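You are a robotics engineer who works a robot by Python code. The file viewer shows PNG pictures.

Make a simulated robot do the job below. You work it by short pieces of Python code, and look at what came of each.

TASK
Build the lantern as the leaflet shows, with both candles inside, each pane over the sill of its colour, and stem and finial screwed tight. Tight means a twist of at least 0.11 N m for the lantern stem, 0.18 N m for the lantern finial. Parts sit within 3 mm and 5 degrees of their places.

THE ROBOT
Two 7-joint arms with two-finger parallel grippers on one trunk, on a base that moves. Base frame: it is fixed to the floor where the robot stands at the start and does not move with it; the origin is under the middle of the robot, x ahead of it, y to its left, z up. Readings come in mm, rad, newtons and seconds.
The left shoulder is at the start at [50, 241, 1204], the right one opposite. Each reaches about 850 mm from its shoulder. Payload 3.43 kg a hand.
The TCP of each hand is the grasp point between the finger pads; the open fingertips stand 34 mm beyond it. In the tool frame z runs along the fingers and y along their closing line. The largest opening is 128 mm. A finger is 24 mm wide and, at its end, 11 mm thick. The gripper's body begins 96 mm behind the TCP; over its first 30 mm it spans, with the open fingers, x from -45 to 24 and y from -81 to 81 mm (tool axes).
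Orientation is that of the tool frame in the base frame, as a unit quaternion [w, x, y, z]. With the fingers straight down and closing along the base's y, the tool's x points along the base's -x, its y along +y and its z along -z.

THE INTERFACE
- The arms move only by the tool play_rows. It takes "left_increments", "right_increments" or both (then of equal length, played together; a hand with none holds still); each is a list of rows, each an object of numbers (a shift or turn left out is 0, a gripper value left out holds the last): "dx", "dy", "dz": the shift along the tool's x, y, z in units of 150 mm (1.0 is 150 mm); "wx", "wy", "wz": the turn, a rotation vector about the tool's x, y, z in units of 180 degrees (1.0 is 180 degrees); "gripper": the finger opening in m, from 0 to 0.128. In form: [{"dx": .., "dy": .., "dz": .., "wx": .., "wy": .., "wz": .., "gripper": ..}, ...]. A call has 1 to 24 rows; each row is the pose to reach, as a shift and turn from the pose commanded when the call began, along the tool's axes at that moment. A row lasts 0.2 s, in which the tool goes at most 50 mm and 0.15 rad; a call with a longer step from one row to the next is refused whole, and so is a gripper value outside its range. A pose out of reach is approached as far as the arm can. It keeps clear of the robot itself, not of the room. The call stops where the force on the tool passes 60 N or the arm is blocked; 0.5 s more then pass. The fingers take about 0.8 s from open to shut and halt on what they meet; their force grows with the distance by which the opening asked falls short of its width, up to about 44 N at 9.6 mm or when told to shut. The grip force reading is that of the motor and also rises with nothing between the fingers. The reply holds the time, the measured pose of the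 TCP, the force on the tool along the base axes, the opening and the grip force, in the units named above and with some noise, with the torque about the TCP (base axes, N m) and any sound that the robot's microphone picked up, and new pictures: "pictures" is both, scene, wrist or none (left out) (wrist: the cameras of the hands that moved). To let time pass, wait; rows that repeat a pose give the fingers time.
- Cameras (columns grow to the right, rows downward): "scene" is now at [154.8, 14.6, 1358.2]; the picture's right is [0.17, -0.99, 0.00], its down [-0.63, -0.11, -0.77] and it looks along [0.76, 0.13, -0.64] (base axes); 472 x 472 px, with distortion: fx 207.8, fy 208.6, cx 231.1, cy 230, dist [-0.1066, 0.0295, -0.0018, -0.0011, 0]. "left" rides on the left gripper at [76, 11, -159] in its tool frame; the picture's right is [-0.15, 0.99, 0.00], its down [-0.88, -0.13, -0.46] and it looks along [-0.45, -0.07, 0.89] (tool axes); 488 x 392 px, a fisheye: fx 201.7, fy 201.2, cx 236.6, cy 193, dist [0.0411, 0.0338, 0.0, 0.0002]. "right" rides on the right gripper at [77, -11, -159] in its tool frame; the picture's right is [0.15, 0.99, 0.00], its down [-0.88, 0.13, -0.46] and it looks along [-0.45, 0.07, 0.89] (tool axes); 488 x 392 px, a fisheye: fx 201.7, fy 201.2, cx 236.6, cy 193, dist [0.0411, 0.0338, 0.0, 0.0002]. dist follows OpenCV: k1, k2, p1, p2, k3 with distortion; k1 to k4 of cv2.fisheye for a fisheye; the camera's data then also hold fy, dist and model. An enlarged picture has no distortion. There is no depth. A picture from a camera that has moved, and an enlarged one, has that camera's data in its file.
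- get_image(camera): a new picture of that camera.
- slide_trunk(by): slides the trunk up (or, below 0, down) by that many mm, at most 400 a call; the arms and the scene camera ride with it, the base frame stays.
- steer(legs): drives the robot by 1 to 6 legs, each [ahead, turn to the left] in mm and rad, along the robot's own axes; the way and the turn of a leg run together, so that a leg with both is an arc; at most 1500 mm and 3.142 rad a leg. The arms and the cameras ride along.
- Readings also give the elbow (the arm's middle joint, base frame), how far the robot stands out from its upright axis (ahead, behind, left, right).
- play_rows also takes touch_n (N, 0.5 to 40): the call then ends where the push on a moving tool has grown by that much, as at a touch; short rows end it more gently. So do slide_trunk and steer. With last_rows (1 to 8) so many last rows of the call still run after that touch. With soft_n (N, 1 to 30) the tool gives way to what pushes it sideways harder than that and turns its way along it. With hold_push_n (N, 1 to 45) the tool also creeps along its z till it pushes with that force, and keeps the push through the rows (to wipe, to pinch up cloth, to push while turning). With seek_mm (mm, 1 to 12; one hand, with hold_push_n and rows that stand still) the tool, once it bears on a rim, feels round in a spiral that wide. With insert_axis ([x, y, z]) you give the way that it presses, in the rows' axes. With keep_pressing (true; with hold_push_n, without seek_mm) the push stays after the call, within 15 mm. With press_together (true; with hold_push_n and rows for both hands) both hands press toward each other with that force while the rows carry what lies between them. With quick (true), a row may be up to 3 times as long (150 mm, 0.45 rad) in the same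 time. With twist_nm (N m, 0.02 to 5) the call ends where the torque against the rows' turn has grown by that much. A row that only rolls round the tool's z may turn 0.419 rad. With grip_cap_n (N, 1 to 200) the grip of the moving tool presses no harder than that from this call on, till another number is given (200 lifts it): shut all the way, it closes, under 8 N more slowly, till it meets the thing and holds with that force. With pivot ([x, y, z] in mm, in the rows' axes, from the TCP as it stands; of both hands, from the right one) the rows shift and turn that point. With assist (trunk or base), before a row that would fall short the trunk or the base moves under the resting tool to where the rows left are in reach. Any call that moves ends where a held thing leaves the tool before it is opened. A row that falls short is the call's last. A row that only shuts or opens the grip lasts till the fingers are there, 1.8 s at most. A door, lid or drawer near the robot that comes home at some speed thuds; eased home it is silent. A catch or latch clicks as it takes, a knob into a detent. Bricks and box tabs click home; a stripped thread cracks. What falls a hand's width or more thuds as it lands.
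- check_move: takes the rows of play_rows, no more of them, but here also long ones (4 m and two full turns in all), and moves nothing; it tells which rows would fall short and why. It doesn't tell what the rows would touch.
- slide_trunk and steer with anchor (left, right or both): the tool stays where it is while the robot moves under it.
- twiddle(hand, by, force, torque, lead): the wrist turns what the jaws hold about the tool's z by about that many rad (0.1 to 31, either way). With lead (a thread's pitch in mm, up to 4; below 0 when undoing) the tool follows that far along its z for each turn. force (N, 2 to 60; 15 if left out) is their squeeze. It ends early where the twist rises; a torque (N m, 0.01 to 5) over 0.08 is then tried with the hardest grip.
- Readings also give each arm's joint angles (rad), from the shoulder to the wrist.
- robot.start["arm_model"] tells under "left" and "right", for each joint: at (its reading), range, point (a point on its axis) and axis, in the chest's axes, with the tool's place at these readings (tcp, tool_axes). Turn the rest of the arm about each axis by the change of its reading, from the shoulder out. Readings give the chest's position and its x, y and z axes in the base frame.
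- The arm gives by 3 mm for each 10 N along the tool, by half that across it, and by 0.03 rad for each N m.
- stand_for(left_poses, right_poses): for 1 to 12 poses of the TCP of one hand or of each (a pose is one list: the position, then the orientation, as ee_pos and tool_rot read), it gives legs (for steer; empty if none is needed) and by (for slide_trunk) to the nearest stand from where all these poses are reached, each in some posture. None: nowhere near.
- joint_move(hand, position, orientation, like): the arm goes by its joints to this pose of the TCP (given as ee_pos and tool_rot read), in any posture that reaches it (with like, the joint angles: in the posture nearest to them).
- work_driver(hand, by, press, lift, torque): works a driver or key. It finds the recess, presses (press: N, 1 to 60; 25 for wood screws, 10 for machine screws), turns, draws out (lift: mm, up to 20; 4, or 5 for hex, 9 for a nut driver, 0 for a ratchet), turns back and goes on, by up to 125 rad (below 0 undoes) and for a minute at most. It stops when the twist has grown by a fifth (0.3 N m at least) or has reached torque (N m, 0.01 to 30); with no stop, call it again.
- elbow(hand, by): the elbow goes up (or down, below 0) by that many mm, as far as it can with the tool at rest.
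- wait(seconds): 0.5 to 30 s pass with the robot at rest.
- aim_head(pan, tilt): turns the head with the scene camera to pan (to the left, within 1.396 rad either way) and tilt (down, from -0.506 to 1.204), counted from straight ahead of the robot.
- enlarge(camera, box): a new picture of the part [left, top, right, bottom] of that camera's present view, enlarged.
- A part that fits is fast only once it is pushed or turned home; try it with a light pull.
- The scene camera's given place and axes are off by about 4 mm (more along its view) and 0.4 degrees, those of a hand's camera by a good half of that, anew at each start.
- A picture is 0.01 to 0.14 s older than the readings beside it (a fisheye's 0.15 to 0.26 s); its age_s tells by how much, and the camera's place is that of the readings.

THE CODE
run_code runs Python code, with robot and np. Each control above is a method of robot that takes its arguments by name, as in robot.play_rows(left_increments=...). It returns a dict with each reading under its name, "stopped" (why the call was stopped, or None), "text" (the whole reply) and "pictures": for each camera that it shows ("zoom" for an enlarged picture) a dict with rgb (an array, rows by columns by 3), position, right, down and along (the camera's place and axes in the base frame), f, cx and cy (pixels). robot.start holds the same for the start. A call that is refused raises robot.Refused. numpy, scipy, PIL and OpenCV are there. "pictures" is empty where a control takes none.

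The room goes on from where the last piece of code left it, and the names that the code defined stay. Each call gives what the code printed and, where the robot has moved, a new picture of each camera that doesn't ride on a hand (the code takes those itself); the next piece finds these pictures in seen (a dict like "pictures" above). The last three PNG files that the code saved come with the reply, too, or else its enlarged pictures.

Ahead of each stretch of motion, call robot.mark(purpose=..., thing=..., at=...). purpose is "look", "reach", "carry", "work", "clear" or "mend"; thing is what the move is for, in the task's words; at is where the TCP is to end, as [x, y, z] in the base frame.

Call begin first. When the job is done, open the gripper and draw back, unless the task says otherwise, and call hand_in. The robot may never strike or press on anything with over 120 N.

Request:
begin()

```text
The code runs in /workdir/runs/start0.
t: 0.0
left_ee_pos: [387.3, 294.3, 1200.8]
left_tool_rot: [0.0, 0.0, 1.0, 0.001]
left_wrist_force: [-0.2, 0.3, -0.9]
left_ft_torque: [0.01, 0.0, 0.0]
left_grip_width: 128.1
left_gripper_force: 0.1
left_joint angles: [-0.325, 2.334, 0.688, 1.787, 2.32, -1.614, 0.625]
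left_elbow: [134.8, 455.8, 1411.0]
right_ee_pos: [296.3, -68.0, 1240.6]
right_tool_rot: [0.001, 0.0, 1.0, 0.001]
right_wrist_force: [-0.2, -0.5, -0.4]
right_ft_torque: [-0.01, -0.02, -0.01]
right_grip_width: 127.9
right_gripper_force: 0.1
right_joint angles: [2.105, 0.401, -1.218, 1.819, -0.913, 1.93, -1.51]
right_elbow: [298.1, -346.0, 1357.4]
trunk travel left (down, up): [-375.0, 26.0]
robot x, y, heading: [-0.9, -1.9, -0.002]
stands out: [435.0, 280.0, 531.0, 408.0]
chest position: [-0.7, -0.8, 1203.9]
chest axes: [[1.0, 0.0, 0.0], [0.0, 1.0, 0.0], [0.0, 0.0, 1.0]]
head pan, tilt: [0.171, 0.696]
at 0 s; pictures: scene
```

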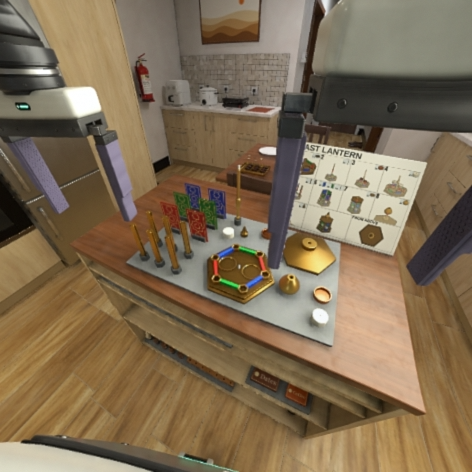

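```python
print({k:(v if k not in('pictures','arm_model','text') else None) for k,v in robot.start.items()})
print(robot.start['arm_model'])
print({k:v for k,v in robot.start['pictures']['scene'].items() if k!='rgb'})
import os; print(os.getcwd(), os.listdir('.'))
r=robot.enlarge(camera='scene',box=[285,135,435,265])
r=robot.enlarge(camera='scene',box=[120,150,260,290])
r=robot.enlarge(camera='scene',box=[200,210,350,350])
print(r['text'])
```

```text
{'stopped': None, 'text': None, 't': 0.0, 'left_ee_pos': [387.3, 294.3, 1200.8], 'left_tool_rot': [0.0, 0.0, 1.0, 0.001], 'left_wrist_force': [-0.2, 0.3, -0.9], 'left_ft_torque': [0.01, 0.0, 0.0], 'left_grip_width': 128.1, 'left_gripper_force': 0.1, 'left_joint angles': [-0.325, 2.334, 0.688, 1.787, 2.32, -1.614, 0.625], 'left_elbow': [134.8, 455.8, 1411.0], 'right_ee_pos': [296.3, -68.0, 1240.6], 'right_tool_rot': [0.001, 0.0, 1.0, 0.001], 'right_wrist_force': [-0.2, -0.5, -0.4], 'right_ft_torque': [-0.01, -0.02, -0.01], 'right_grip_width': 127.9, 'right_gripper_force': 0.1, 'right_joint angles': [2.105, 0.401, -1.218, 1.819, -0.913, 1.93, -1.51], 'right_elbow': [298.1, -346.0, 1357.4], 'trunk travel left (down, up)': [-375.0, 26.0], 'robot x, y, heading': [-0.9, -1.9, -0.002], 'stands out': [435.0, 280.0, 531.0, 408.0], 'chest position': [-0.7, -0.8, 1203.9], 'chest axes': [[1.0, 0.0, 0.0], [0.0, 1.0, 0.0], [0.0, 0.0, 1.0]], 'head pan, tilt': [0.171, 0.696], 'pictures': None, 'arm_model': None}
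{'left': {'at': [-0.32428, 2.33351, 0.68836, 1.78757, 2.31972, -1.61443, 0.625], 'range': [[-1.15192, 2.96706], [-0.40143, 2.56563], [-2.56563, 2.56563], [0.03491, 2.51327], [-2.86234, 2.86234], [-2.00713, 2.00713], [-3.00197, 3.00197]], 'point': [[50.0, 176.8, 0.0], [50.0, 241.2, 0.0], [70.5, 308.4, 60.9], [135.8, 456.5, 206.8], [221.7, 412.6, 224.6], [387.0, 293.5, 233.6], [387.1, 293.5, 178.6]], 'axis': [[0.0, -1.0, 0.0], [0.9479, 0.0, -0.3186], [-0.2201, -0.7229, -0.6549], [0.4242, 0.5336, -0.7316], [-0.8105, 0.5841, -0.044], [-0.5846, -0.8113, -0.0002], [-0.0004, 0.0, 1.0]], 'slides': [False, False, False, False, False, False, False], 'tcp': [387.1, 293.5, -2.4], 'tool_axes': [[-1.0, -0.0005, -0.0004], [-0.0005, 1.0, -0.0001], [0.0004, 0.0, -1.0]]}, 'right': {'at': [2.10574, 0.4009, -1.21876, 1.81776, -0.91263, 1.93051, -1.50901], 'range': [[-1.15192, 2.96706], [-0.40143, 2.56563], [-2.56563, 2.56563], [0.03491, 2.51327], [-2.86234, 2.86234], [-2.00713, 2.00713], [-3.00197, 3.00197]], 'point': [[50.0, -176.7, 0.0], [50.0, -241.1, 0.0], [123.7, -277.4, 43.7], [298.3, -344.8, 155.2], [308.8, -258.6, 200.6], [296.8, -68.1, 272.8], [296.9, -68.0, 217.8]], 'axis': [[0.0, -1.0, 0.0], [0.5098, 0.0, -0.8603], [0.7921, -0.3902, 0.4694], [-0.5943, -0.3175, 0.7389], [-0.0586, 0.9334, 0.354], [-0.9981, -0.062, -0.0016], [0.0015, 0.0022, -1.0]], 'slides': [False, False, False, False, False, False, False], 'tcp': [297.2, -67.6, 36.8], 'tool_axes': [[-1.0, -0.0002, -0.0015], [-0.0002, 1.0, 0.0022], [0.0015, 0.0022, -1.0]]}}
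{'position': array([ 154.8,   14.6, 1358.2]), 'right': array([ 0.17  , -0.9854,  0.    ]), 'down': array([-0.6317, -0.109 , -0.7675]), 'along': array([ 0.7564,  0.1305, -0.641 ]), 'f': 207.8, 'cx': 231.1, 'cy': 230.0, 'fy': 208.6, 'dist': array([-0.1066,  0.0295, -0.0018, -0.0011,  0.    ]), 'model': 'radial', 'age_s': 0.019}
/workdir/runs/start0 ['now.json', '.link', '.new', '.mark', '.shown', 'printed.txt', 'pics']
2.95 times; it has an f, cx and cy of its own
at 0 s; pictures: 002_zoom.png, 003_zoom.png, 004_zoom.png
```

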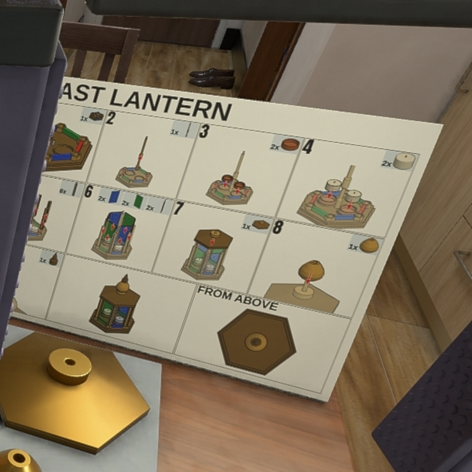

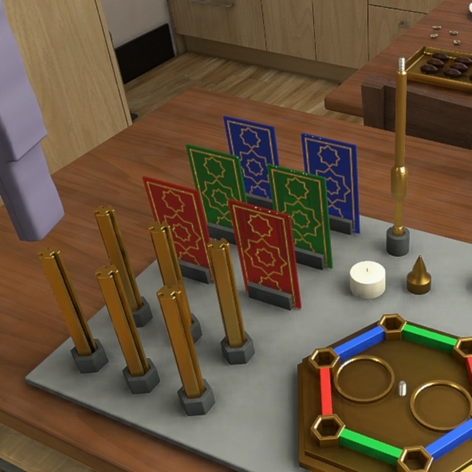

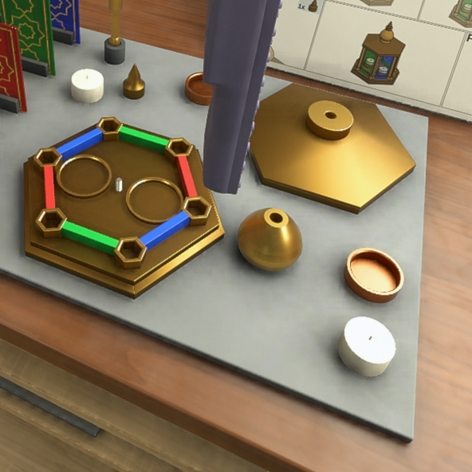

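```python
from PIL import Image
import cv2
def save(p,name,scale=1):
    im=Image.fromarray(np.asarray(p['rgb']).astype(np.uint8))
    if scale!=1: im=im.resize((int(im.width*scale),int(im.height*scale)),Image.LANCZOS)
    im.save(name)
L0=robot.get_image(camera='left'); R0=robot.get_image(camera='right')
print(L0['text']);print(R0['text'])
L0=L0['pictures']['left'];R0=R0['pictures']['right']
print({k:v for k,v in L0.items() if k!='rgb'});print({k:v for k,v in R0.items() if k!='rgb'})
save(L0,'L0.png',2);save(R0,'R0.png',2)
```

```text
taken
taken
{'position': array([ 311.2,  304.8, 1360.3]), 'right': array([0.1459, 0.9893, 0.    ]), 'down': array([ 0.8812, -0.13  ,  0.4546]), 'along': array([ 0.4497, -0.0662, -0.8907]), 'f': 201.7, 'cx': 236.6, 'cy': 193.0, 'fy': 201.2, 'dist': array([0.0411, 0.0338, 0.    , 0.0002]), 'model': 'fisheye', 'age_s': 0.161}
{'position': array([ 222.4,  -79.2, 1401.1]), 'right': array([-0.1453,  0.9894,  0.0027]), 'down': array([0.8798, 0.128 , 0.4578]), 'along': array([ 0.4526,  0.0689, -0.8891]), 'f': 201.7, 'cx': 236.6, 'cy': 193.0, 'fy': 201.2, 'dist': array([0.0411, 0.0338, 0.    , 0.0002]), 'model': 'fisheye', 'age_s': 0.191}
at 0 s; pictures: L0.png, R0.png
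```

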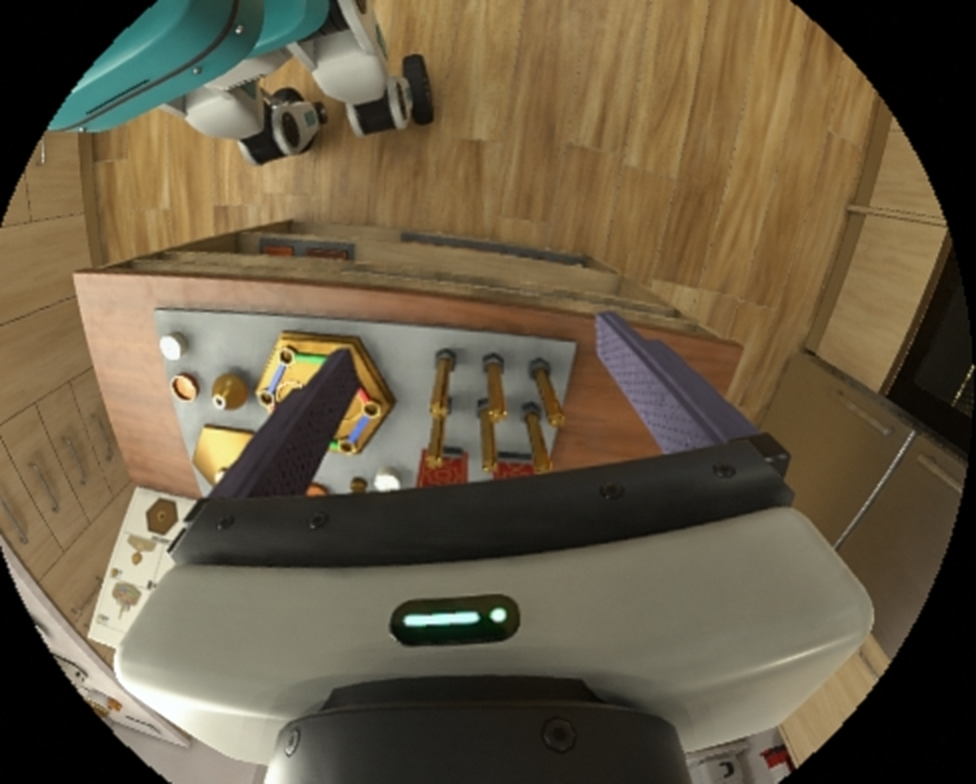

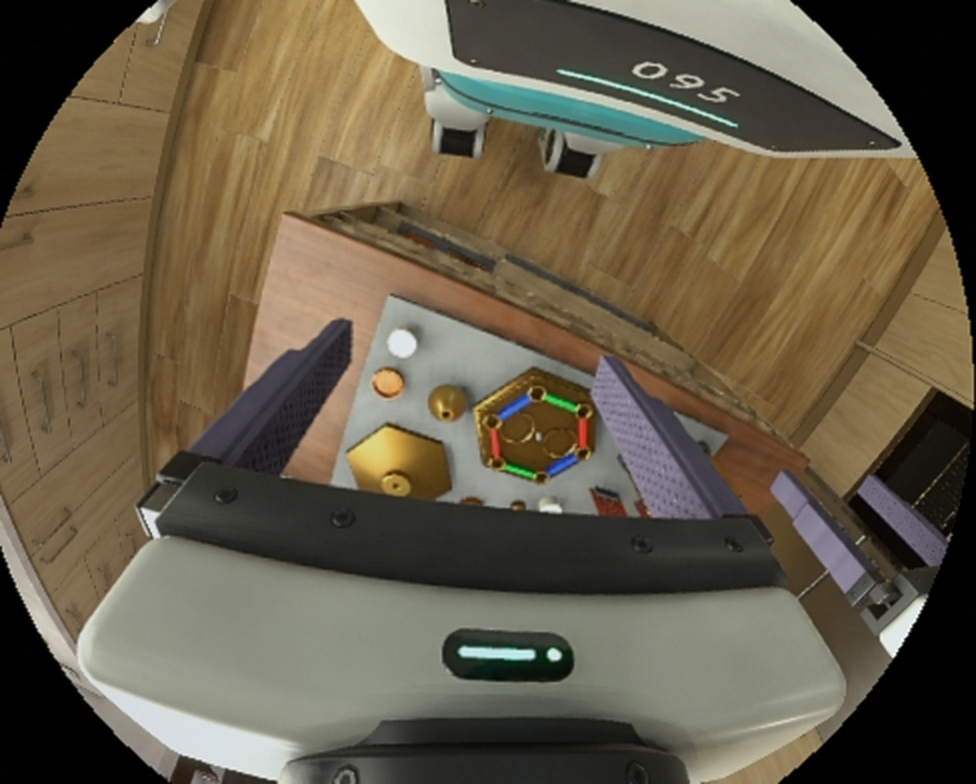

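```python
def zoom(cam,box,name=None,scale=2):
    r=robot.enlarge(camera=cam,box=[int(b) for b in box])
    p=r['pictures']['zoom']
    if name: save(p,name,scale)
    return p
z1=zoom('scene',[290,150,360,220],'z1.png')
z2=zoom('scene',[345,155,420,230],'z2.png')
z3=zoom('scene',[285,180,360,255],'z3.png')
print({k:v for k,v in z1.items() if k!='rgb'})
```

```text
{'position': array([ 154.8,   14.6, 1358.2]), 'right': array([ 0.17  , -0.9854,  0.    ]), 'down': array([-0.6317, -0.109 , -0.7675]), 'along': array([ 0.7564,  0.1305, -0.641 ]), 'f': 1278.5, 'cx': -366.0, 'cy': 524.7, 'age_s': 0.019}
at 0 s; pictures: z1.png, z2.png, z3.png
```

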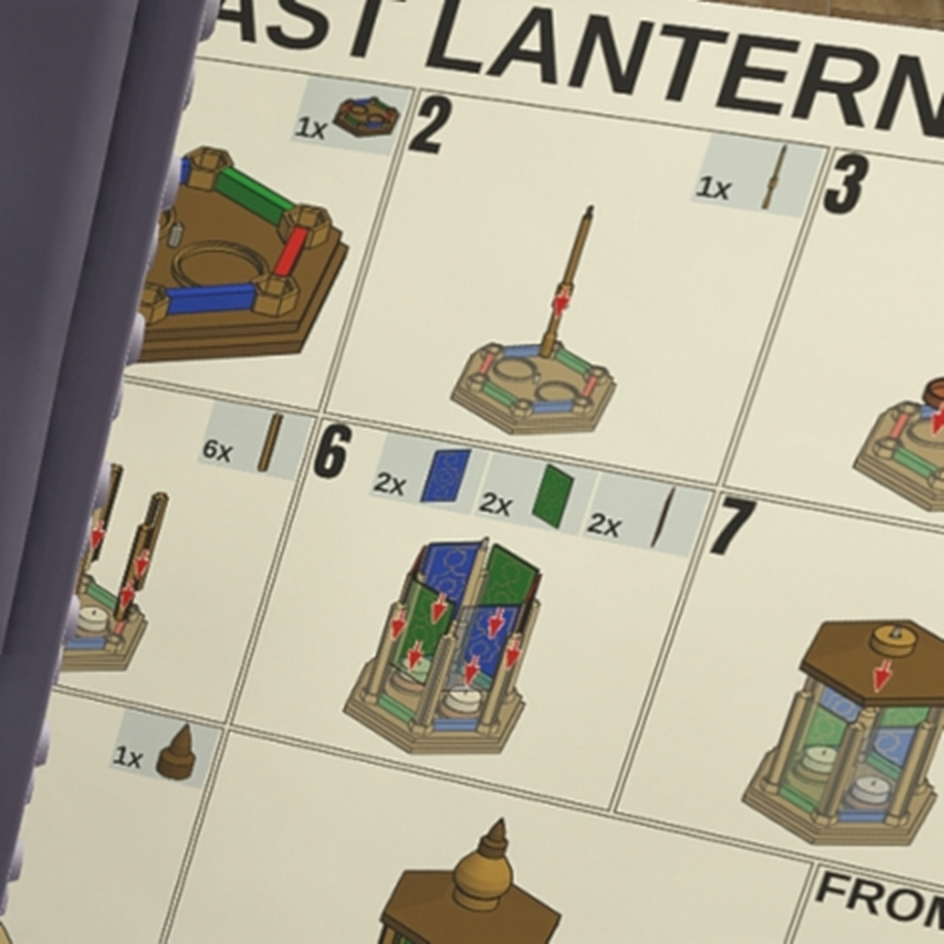

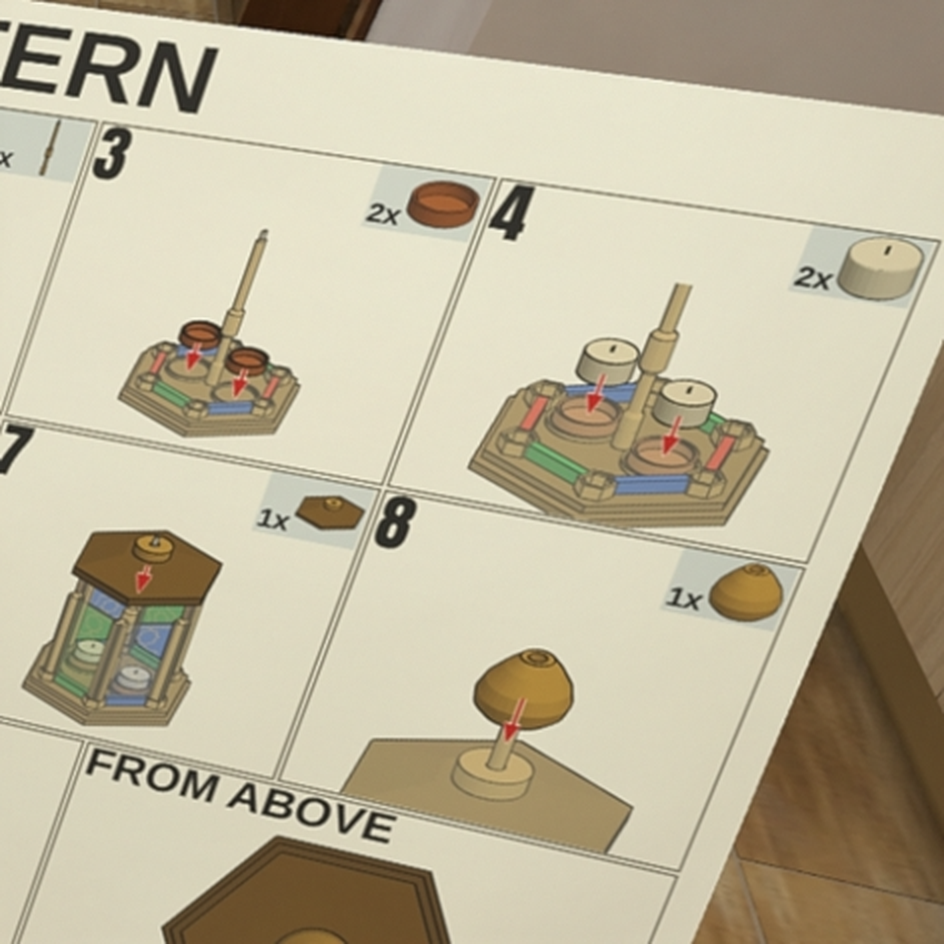

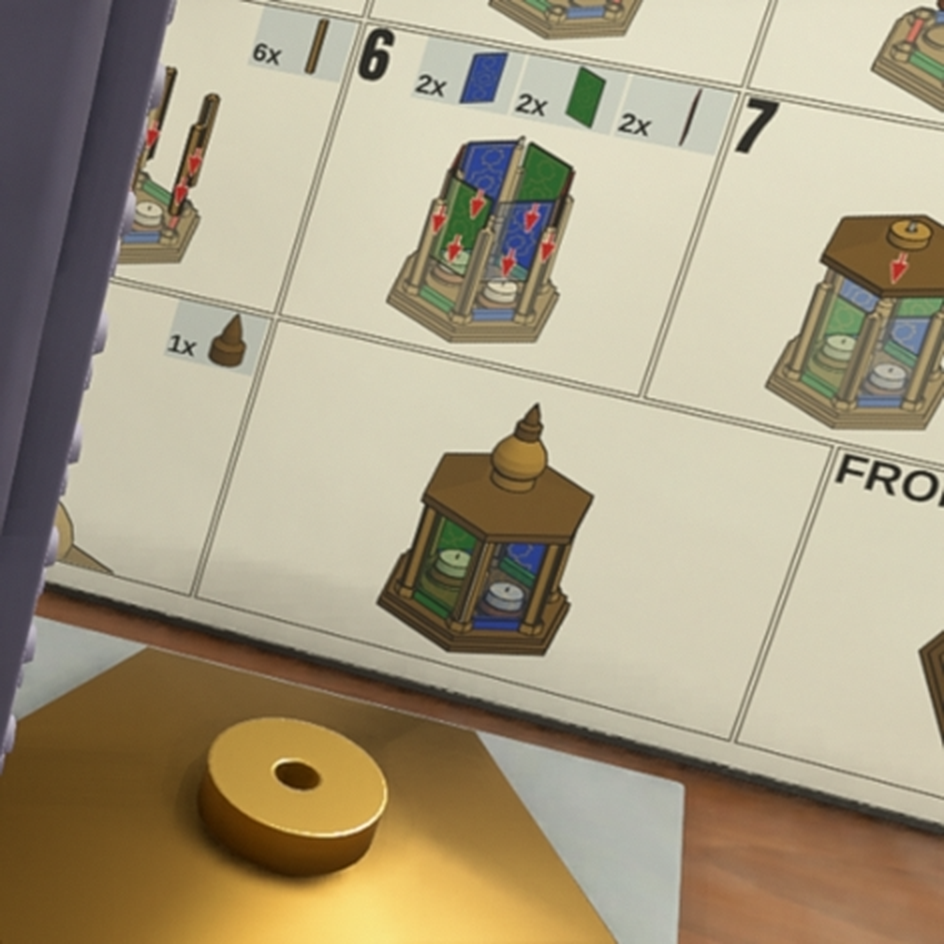

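```python
zb=zoom('scene',[200,230,280,310],'zb.png')
zp=zoom('scene',[125,200,205,280],'zp.png')
zg=zoom('scene',[155,175,235,255],'zg.png')
```

```text
at 0 s; pictures: zb.png, zp.png, zg.png
```

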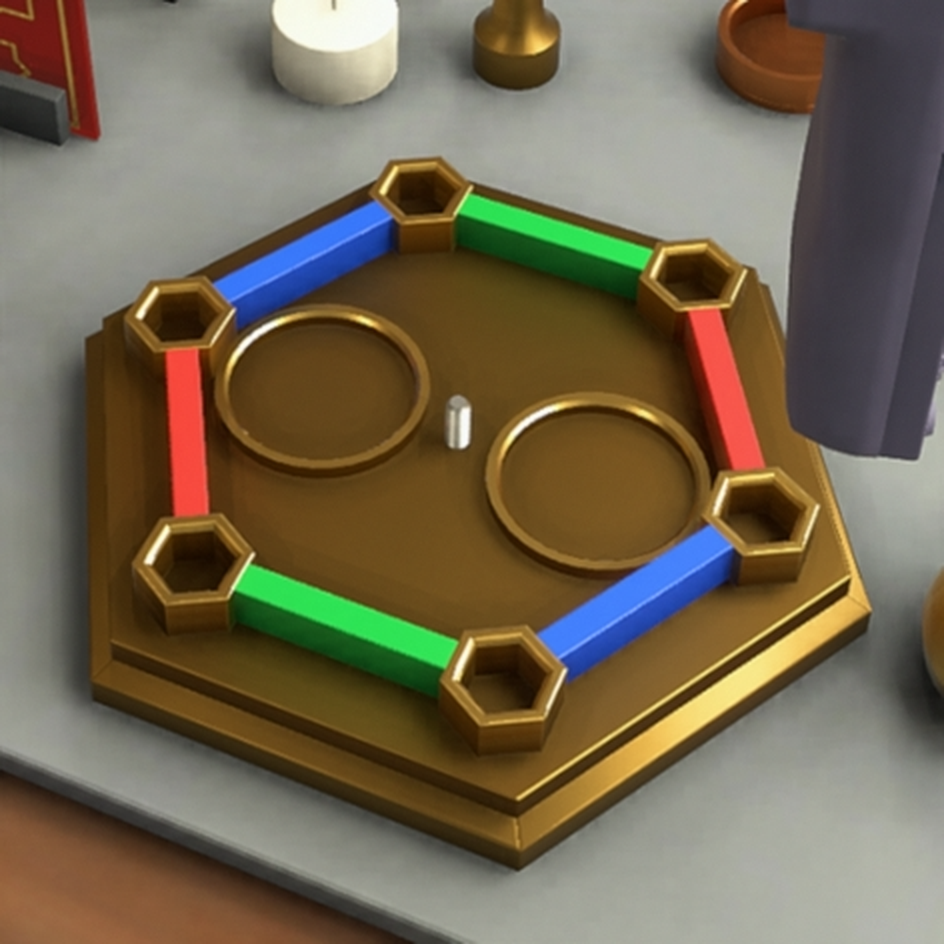

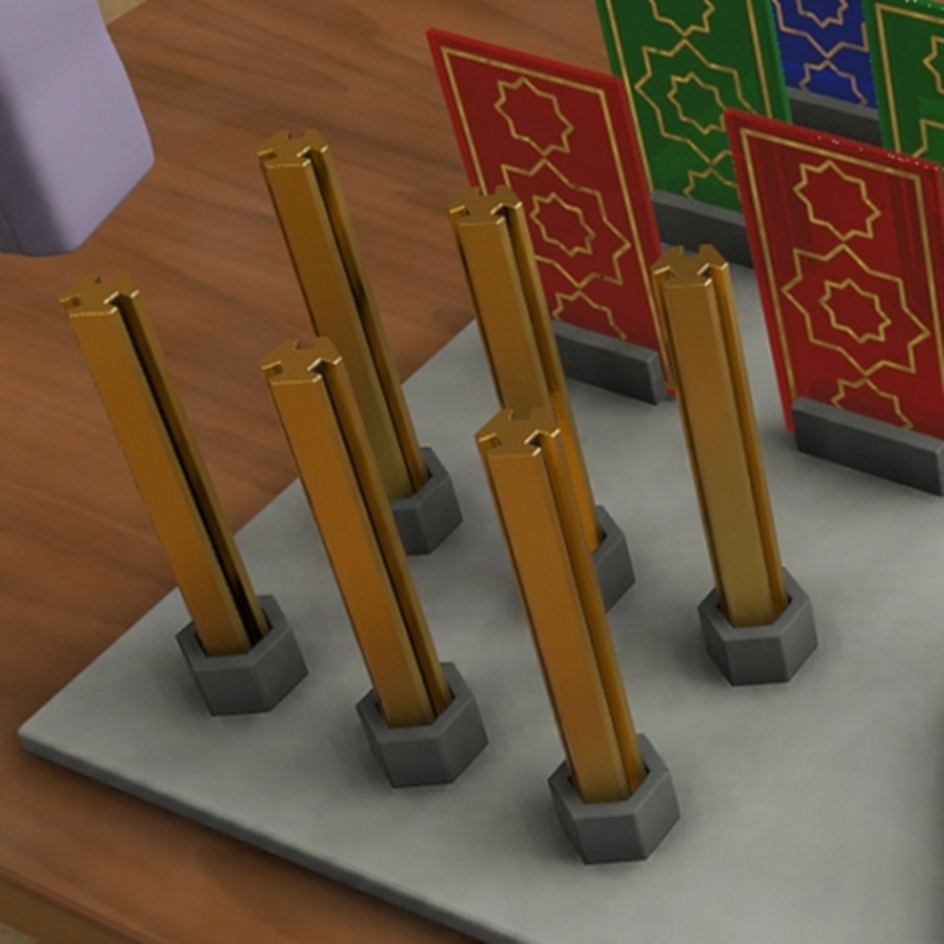

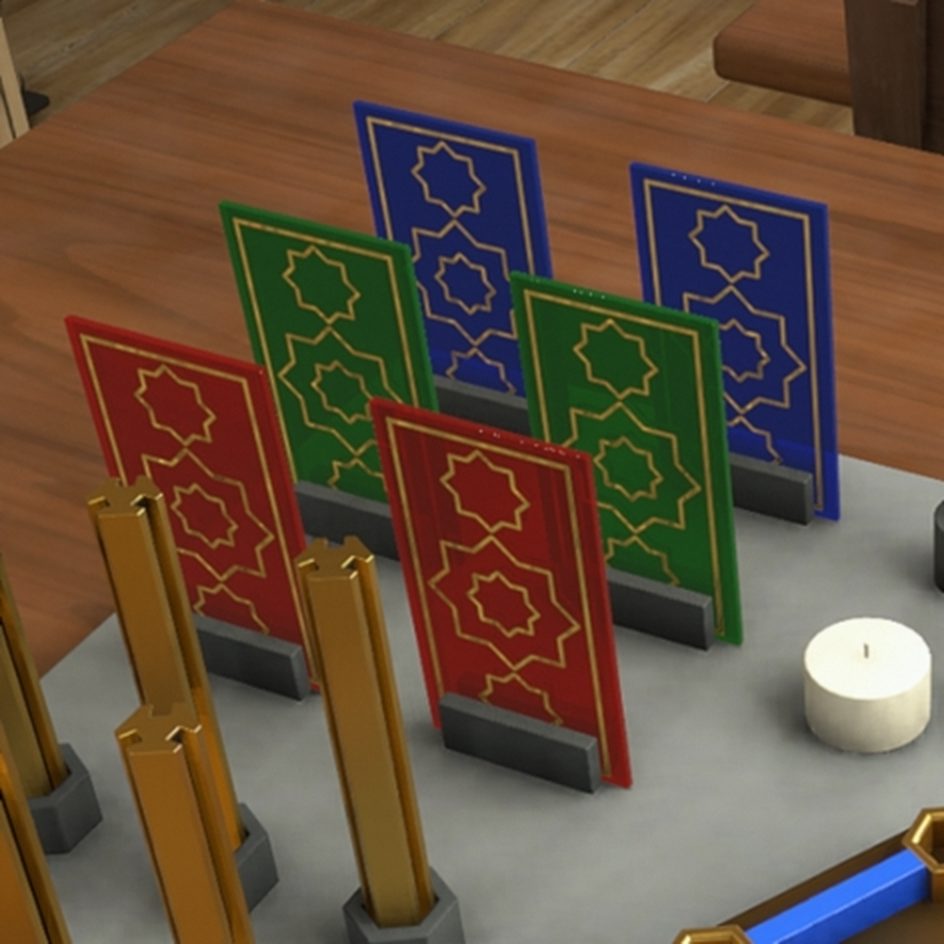

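```python
zs=zoom('scene',[200,160,280,240],'zs.png')
zr=zoom('scene',[270,225,350,305],'zr.png')
zc=zoom('scene',[270,260,350,340],'zc.png')
```

```text
at 0 s; pictures: zs.png, zr.png, zc.png
```

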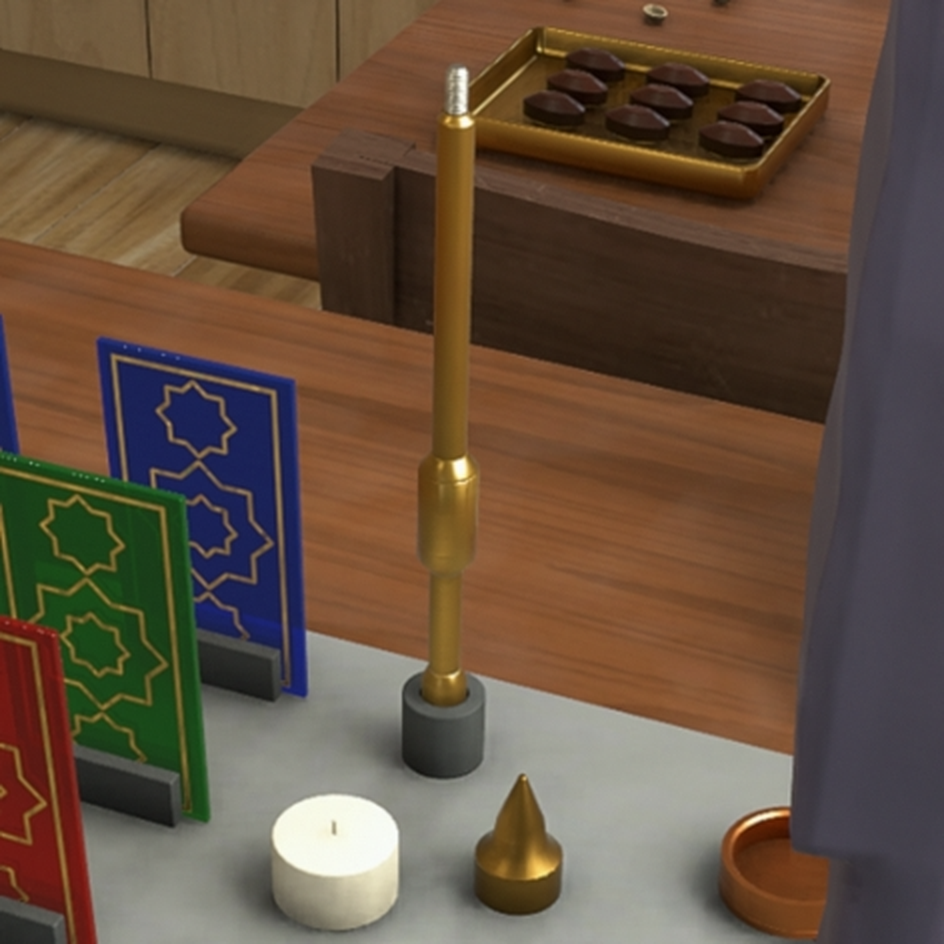

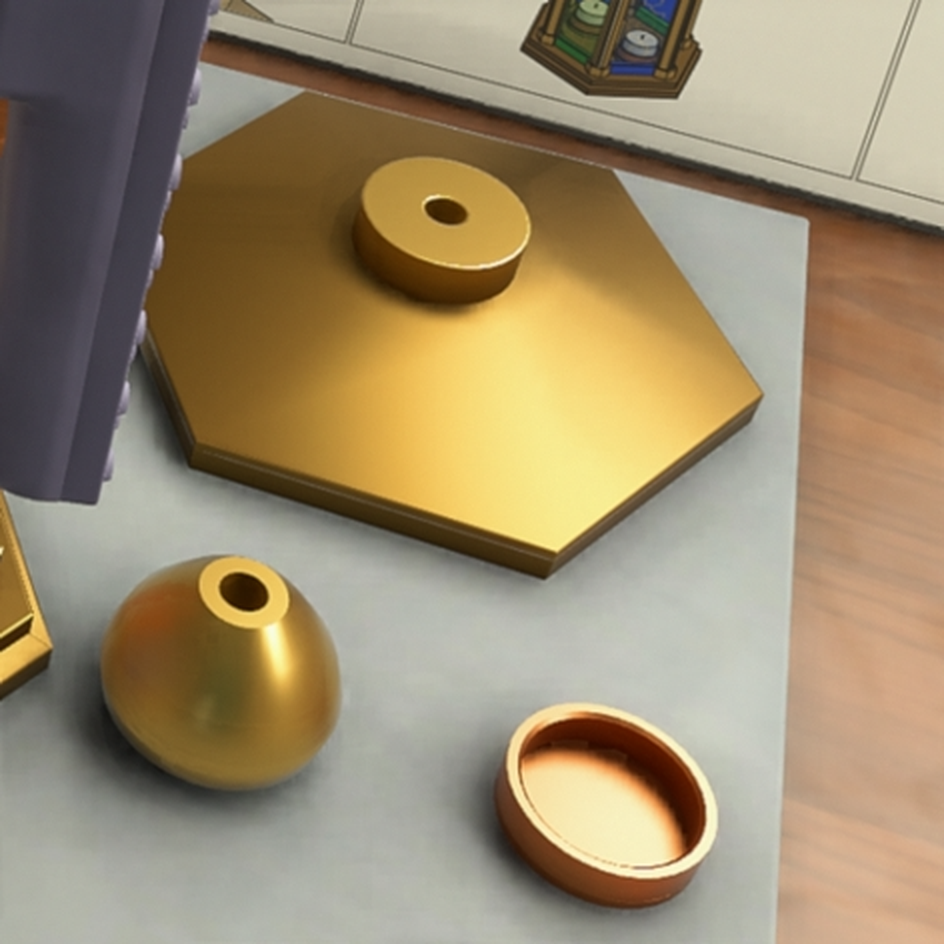

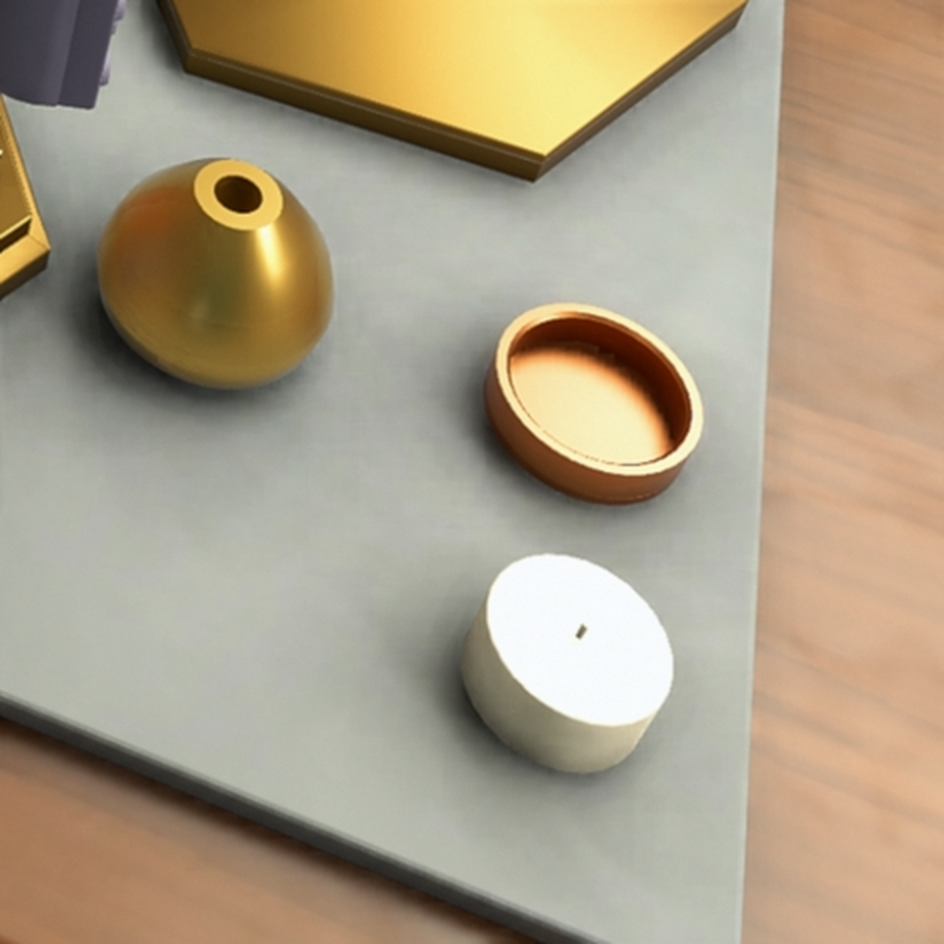

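```python
rb=zoom('right',[228,175,308,255],'rb.png')
rr=zoom('right',[165,155,255,255],'rr.png')
lp=zoom('left',[200,165,290,255],'lp.png')
for p in (rb,rr,lp): print({k:v for k,v in p.items() if k!='rgb'},p['rgb'].shape)
```

```text
{'position': array([ 222.4,  -79.2, 1401.1]), 'right': array([-0.1453,  0.9894,  0.0027]), 'down': array([0.8798, 0.128 , 0.4578]), 'along': array([ 0.4526,  0.0689, -0.8891]), 'f': 1156.9, 'cx': 50.6, 'cy': 107.5, 'age_s': 0.191} (488, 488, 3)
{'position': array([ 222.4,  -79.2, 1401.1]), 'right': array([-0.1453,  0.9894,  0.0027]), 'down': array([0.8798, 0.128 , 0.4578]), 'along': array([ 0.4526,  0.0689, -0.8891]), 'f': 926.5, 'cx': 375.7, 'cy': 183.2, 'age_s': 0.191} (488, 488, 3)
{'position': array([ 311.2,  304.8, 1360.3]), 'right': array([0.1459, 0.9893, 0.    ]), 'down': array([ 0.8812, -0.13  ,  0.4546]), 'along': array([ 0.4497, -0.0662, -0.8907]), 'f': 1045.8, 'cx': 197.0, 'cy': 149.3, 'age_s': 0.161} (488, 488, 3)
at 0 s; pictures: rb.png, rr.png, lp.png
```

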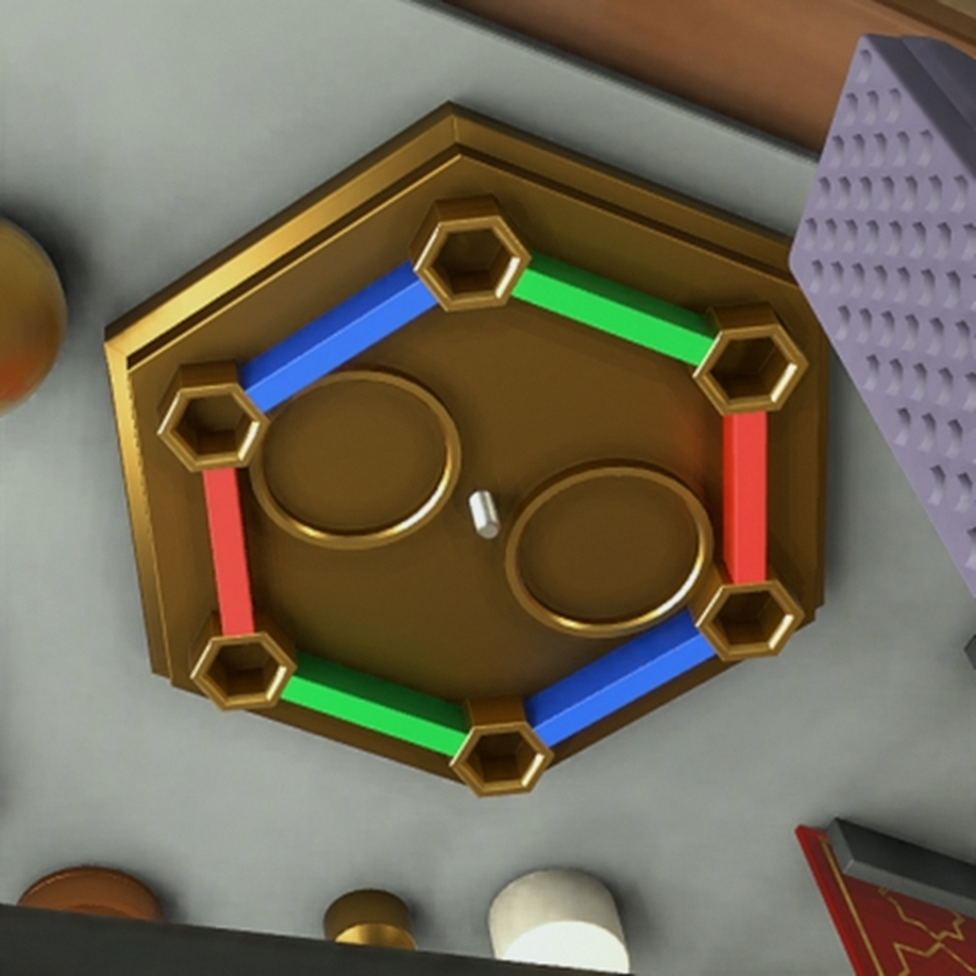

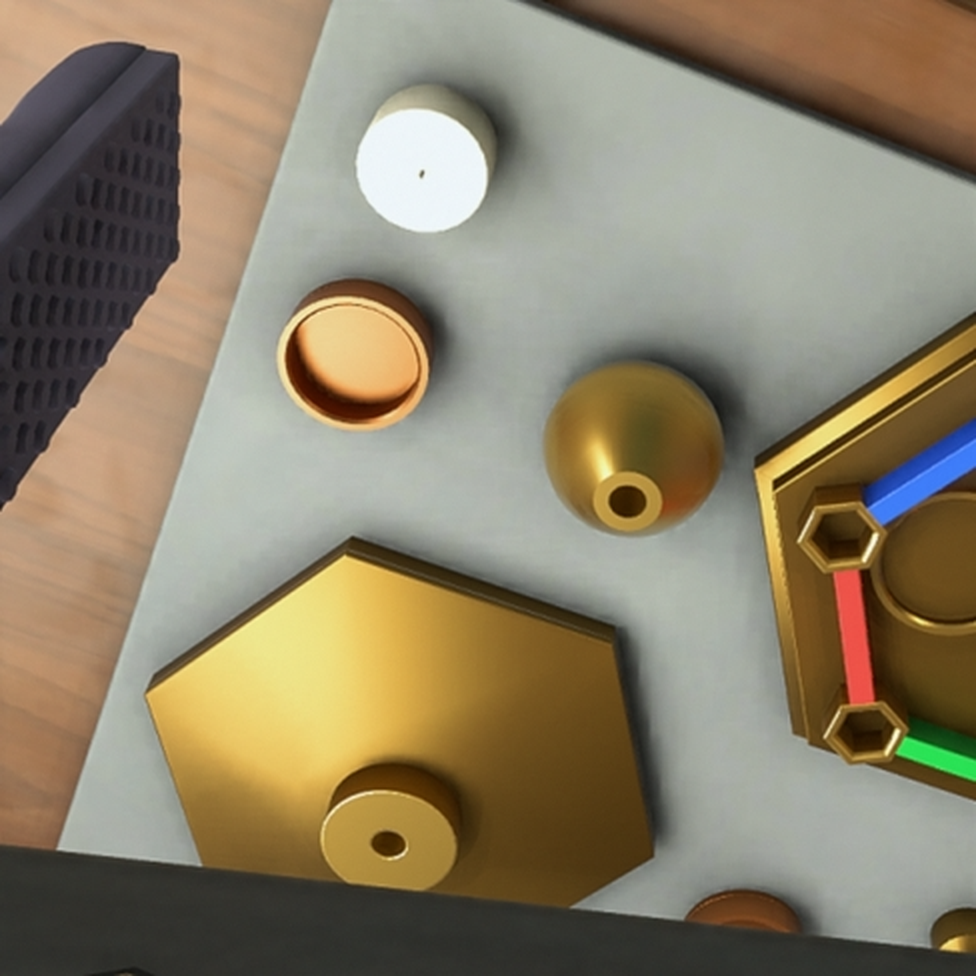

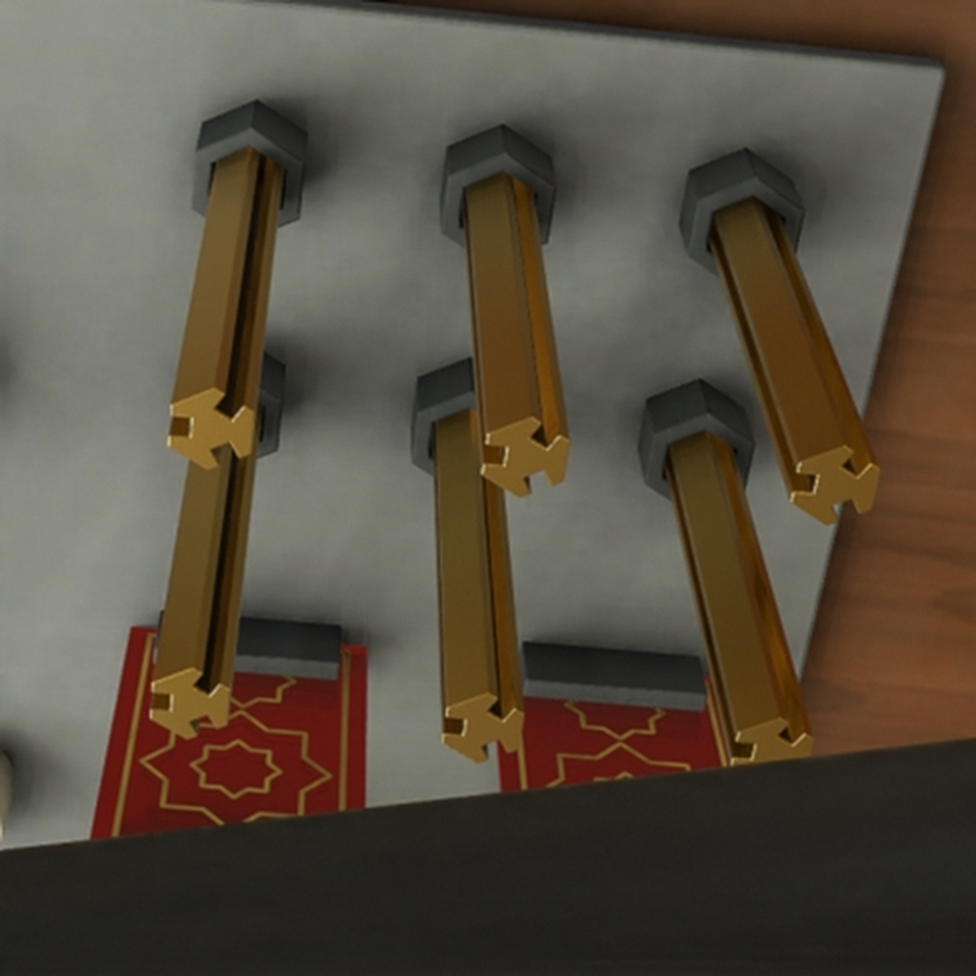

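```python
lb=zoom('left',[120,158,205,243],'lb.png')
def ray(p,U,V,s=2):
    u=(U+0.5)/s-0.5; v=(V+0.5)/s-0.5
    f=p['f'];fy=p.get('fy',f)
    if 'dist' in p and p.get('model')=='fisheye':
        K=np.array([[f,0,p['cx']],[0,fy,p['cy']],[0,0,1.]])
        x,y=cv2.fisheye.undistortPoints(np.array([[[u,v]]],float),K,np.array(p['dist'],float))[0,0]
    elif 'dist' in p:
        K=np.array([[f,0,p['cx']],[0,fy,p['cy']],[0,0,1.]])
        x,y=cv2.undistortPoints(np.array([[[u,v]]],float),K,np.array(p['dist'],float))[0,0]
    else:
        x=(u-p['cx'])/f;y=(v-p['cy'])/fy
    d=np.array(p['right'])*x+np.array(p['down'])*y+np.array(p['along'])
    return np.array(p['position'],float),d/np.linalg.norm(d)
def tri(*rays):
    A=np.zeros((3,3));b=np.zeros(3)
    for o,d in rays:
        M=np.eye(3)-np.outer(d,d);A+=M;b+=M@o
    X=np.linalg.solve(A,b)
    return X,[round(float(np.linalg.norm(np.cross(X-o,d))),2) for o,d in rays]
def onz(p,U,V,z,s=2):
    o,d=ray(p,U,V,s);return o+d*(z-o[2])/d[2]
def proj(p,X,s=2):
    X=np.atleast_2d(np.array(X,float))-np.array(p['position'])
    x=X@np.array(p['right']);y=X@np.array(p['down']);z=X@np.array(p['along'])
    u=p['f']*x/z+p['cx'];v=p.get('fy',p['f'])*y/z+p['cy']
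    return np.stack([(u+0.5)*s-0.5,(v+0.5)*s-0.5],1)
np.set_printoptions(precision=2,suppress=True,linewidth=150)
S=dict(A=(503,677),B=(193,558),C=(180,314),D=(421,186),E=(693,274),F=(761,511),st=(458,402),sb=(457,442))
Rr=dict(A=(472,261),B=(751,367),C=(750,619),D=(501,758),E=(243,670),F=(212,426),st=(488,530),sb=(480,498))
for k in S: print(k,tri(ray(zb,*S[k]),ray(rb,*Rr[k])))
Sp=[(518,432),(302,358),(99,294),(690,264),(486,205),(293,148)]
Lp=[(210,428),(525,457),(835,485),(190,703),(482,727),(772,750)]
for a,b in zip(Sp,Lp): print(tri(ray(zp,*a),ray(lp,*b)))
```

```text
A (array([457.46,  40.28, 926.42]), [6.51, 6.51])
B (array([475.64, 111.63, 927.23]), [6.46, 6.46])
C (array([548.06, 131.8 , 925.6 ]), [6.84, 6.84])
D (array([600.85,  79.84, 926.47]), [6.22, 6.22])
E (array([582.61,   8.41, 925.53]), [6.48, 6.48])
F (array([511.27, -11.62, 925.55]), [6.4, 6.4])
st (array([530.26,  60.27, 927.06]), [6.55, 6.55])
sb (array([529.95,  60.2 , 913.26]), [6.77, 6.77])
(array([ 511.07,  239.01, 1010.07]), [0.46, 0.46])
(array([ 526.98,  298.67, 1009.67]), [0.65, 0.65])
(array([ 542.71,  358.73, 1008.48]), [0.3, 0.3])
(array([ 575.9 ,  222.54, 1009.99]), [0.42, 0.42])
(array([ 591.83,  282.01, 1008.84]), [0.32, 0.32])
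(array([ 607.55,  342.12, 1008.18]), [0.43, 0.43])
at 0 s; pictures: lb.png
```

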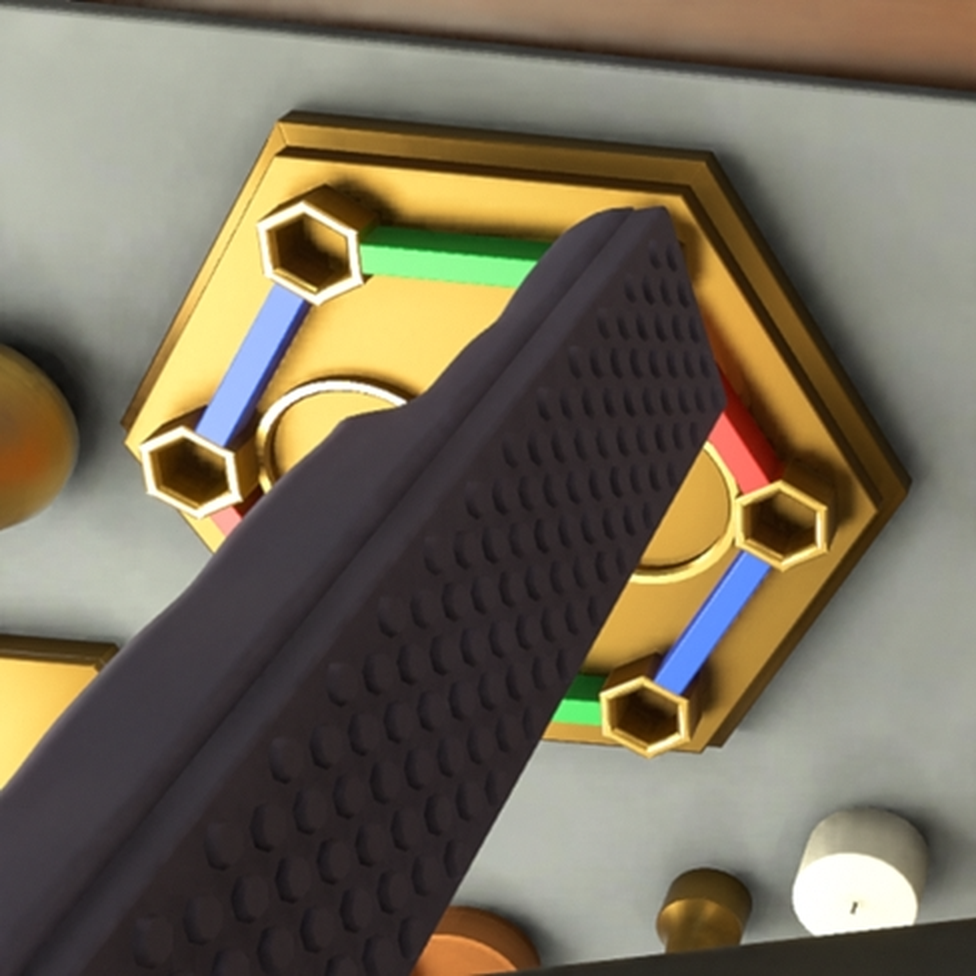

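```python
for i in range(3):
    r=robot.get_image(camera='right'); p=r['pictures']['right']
    print(list(r.keys()))
    print(p['position'],p['right']*100,p['along']*100)
    r=robot.get_image(camera='left'); p=r['pictures']['left']
    print(p['position'],p['right']*100,p['along']*100)
print(open('now.json').read()[:1500]); print(os.listdir('pics'))
Lb=dict(A=(309,252),F=(189,469),C=(783,524),D=(645,715))
for k in Lb: print(k,tri(ray(zb,*S[k]),ray(lb,*Lb[k])),tri(ray(rb,*Rr[k]),ray(lb,*Lb[k])))
```

```text
['stopped', 'text', 'taken', 'pictures']
[ 222.4  -79.2 1401.1] [-14.53  98.94   0.27] [ 45.26   6.89 -88.91]
[ 311.2  304.8 1360.3] [14.59 98.93  0.  ] [ 44.97  -6.62 -89.07]
['stopped', 'text', 'taken', 'pictures']
[ 222.4  -79.2 1401.1] [-14.53  98.94   0.27] [ 45.26   6.89 -88.91]
[ 311.2  304.8 1360.3] [14.59 98.93  0.  ] [ 44.97  -6.62 -89.07]
['stopped', 'text', 'taken', 'pictures']
[ 222.4  -79.2 1401.1] [-14.53  98.94   0.27] [ 45.26   6.89 -88.91]
[ 311.2  304.8 1360.3] [14.59 98.93  0.  ] [ 44.97  -6.62 -89.07]
{"scene": "pics/001_scene"}
['011_zoom.png', '001_scene.png', '025_left.png', '007_zoom.json', '012_zoom.json', '004_zoom.png', '013_zoom.json', '008_zoom.png', '000_scene.png', '003_zoom.json', '017_zoom.json', '000_left.json', '000_left.png', '015_zoom.json', '022_right.png', '002_zoom.json', '021_left.json', '018_zoom.png', '000_scene.json', '012_zoom.png', '011_zoom.json', '007_zoom.png', '010_zoom.json', '014_zoom.json', '008_zoom.json', '009_zoom.png', '000_right.png', '023_left.json', '025_left.json', '014_zoom.png', '016_zoom.json', '023_left.png', '020_right.json', '024_right.png', '016_zoom.png', '006_right.json', '018_zoom.json', '004_zoom.json', '005_left.json', '019_zoom.json', '010_zoom.png', '013_zoom.png', '006_right.png', '024_right.json',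 '005_left.png', '003_zoom.png', '017_zoom.png', '009_zoom.json', '002_zoom.png', '022_right.json', '021_left.png', '020_right.png', '019_zoom.png', '015_zoom.png', '001_scene.json', '000_right.json']
A (array([463.26,  37.55, 907.81]), [0.41, 0.41]) (array([461.07,  45.76, 923.66]), [3.4, 3.4])
F (array([517.31, -15.84, 908.54]), [0.79, 0.79]) (array([514.16,  -6.83, 923.32]), [4.03, 4.03])
C (array([557.36, 132.26, 905.8 ]), [0.58, 0.58]) (array([551.45, 138.03, 923.77]), [3.91, 3.91])
D (array([610.89,  78.71, 908.16]), [0.89, 0.89]) (array([604.47,  85.3 , 923.72]), [4.08, 4.08])
at 0 s; pictures: none, as the robot has not moved
```

```python
print('mat corner',tri(ray(zp,19,733),ray(lp,944,66)))
print('candle1 wick',tri(ray(zs,334,833),ray(lb,856,904)))
l2=zoom('left',[30,90,220,280],'l2.png')
l3=zoom('left',[70,0,230,120],'l3.png')
l4=zoom('left',[70,145,150,225],'l4.png')
```

```text
mat corner (array([514.53, 412.62, 871.23]), [0.84, 0.84])
candle1 wick (array([692.82, 116.99, 898.13]), [0.17, 0.17])
at 0 s; pictures: l2.png, l3.png, l4.png
```

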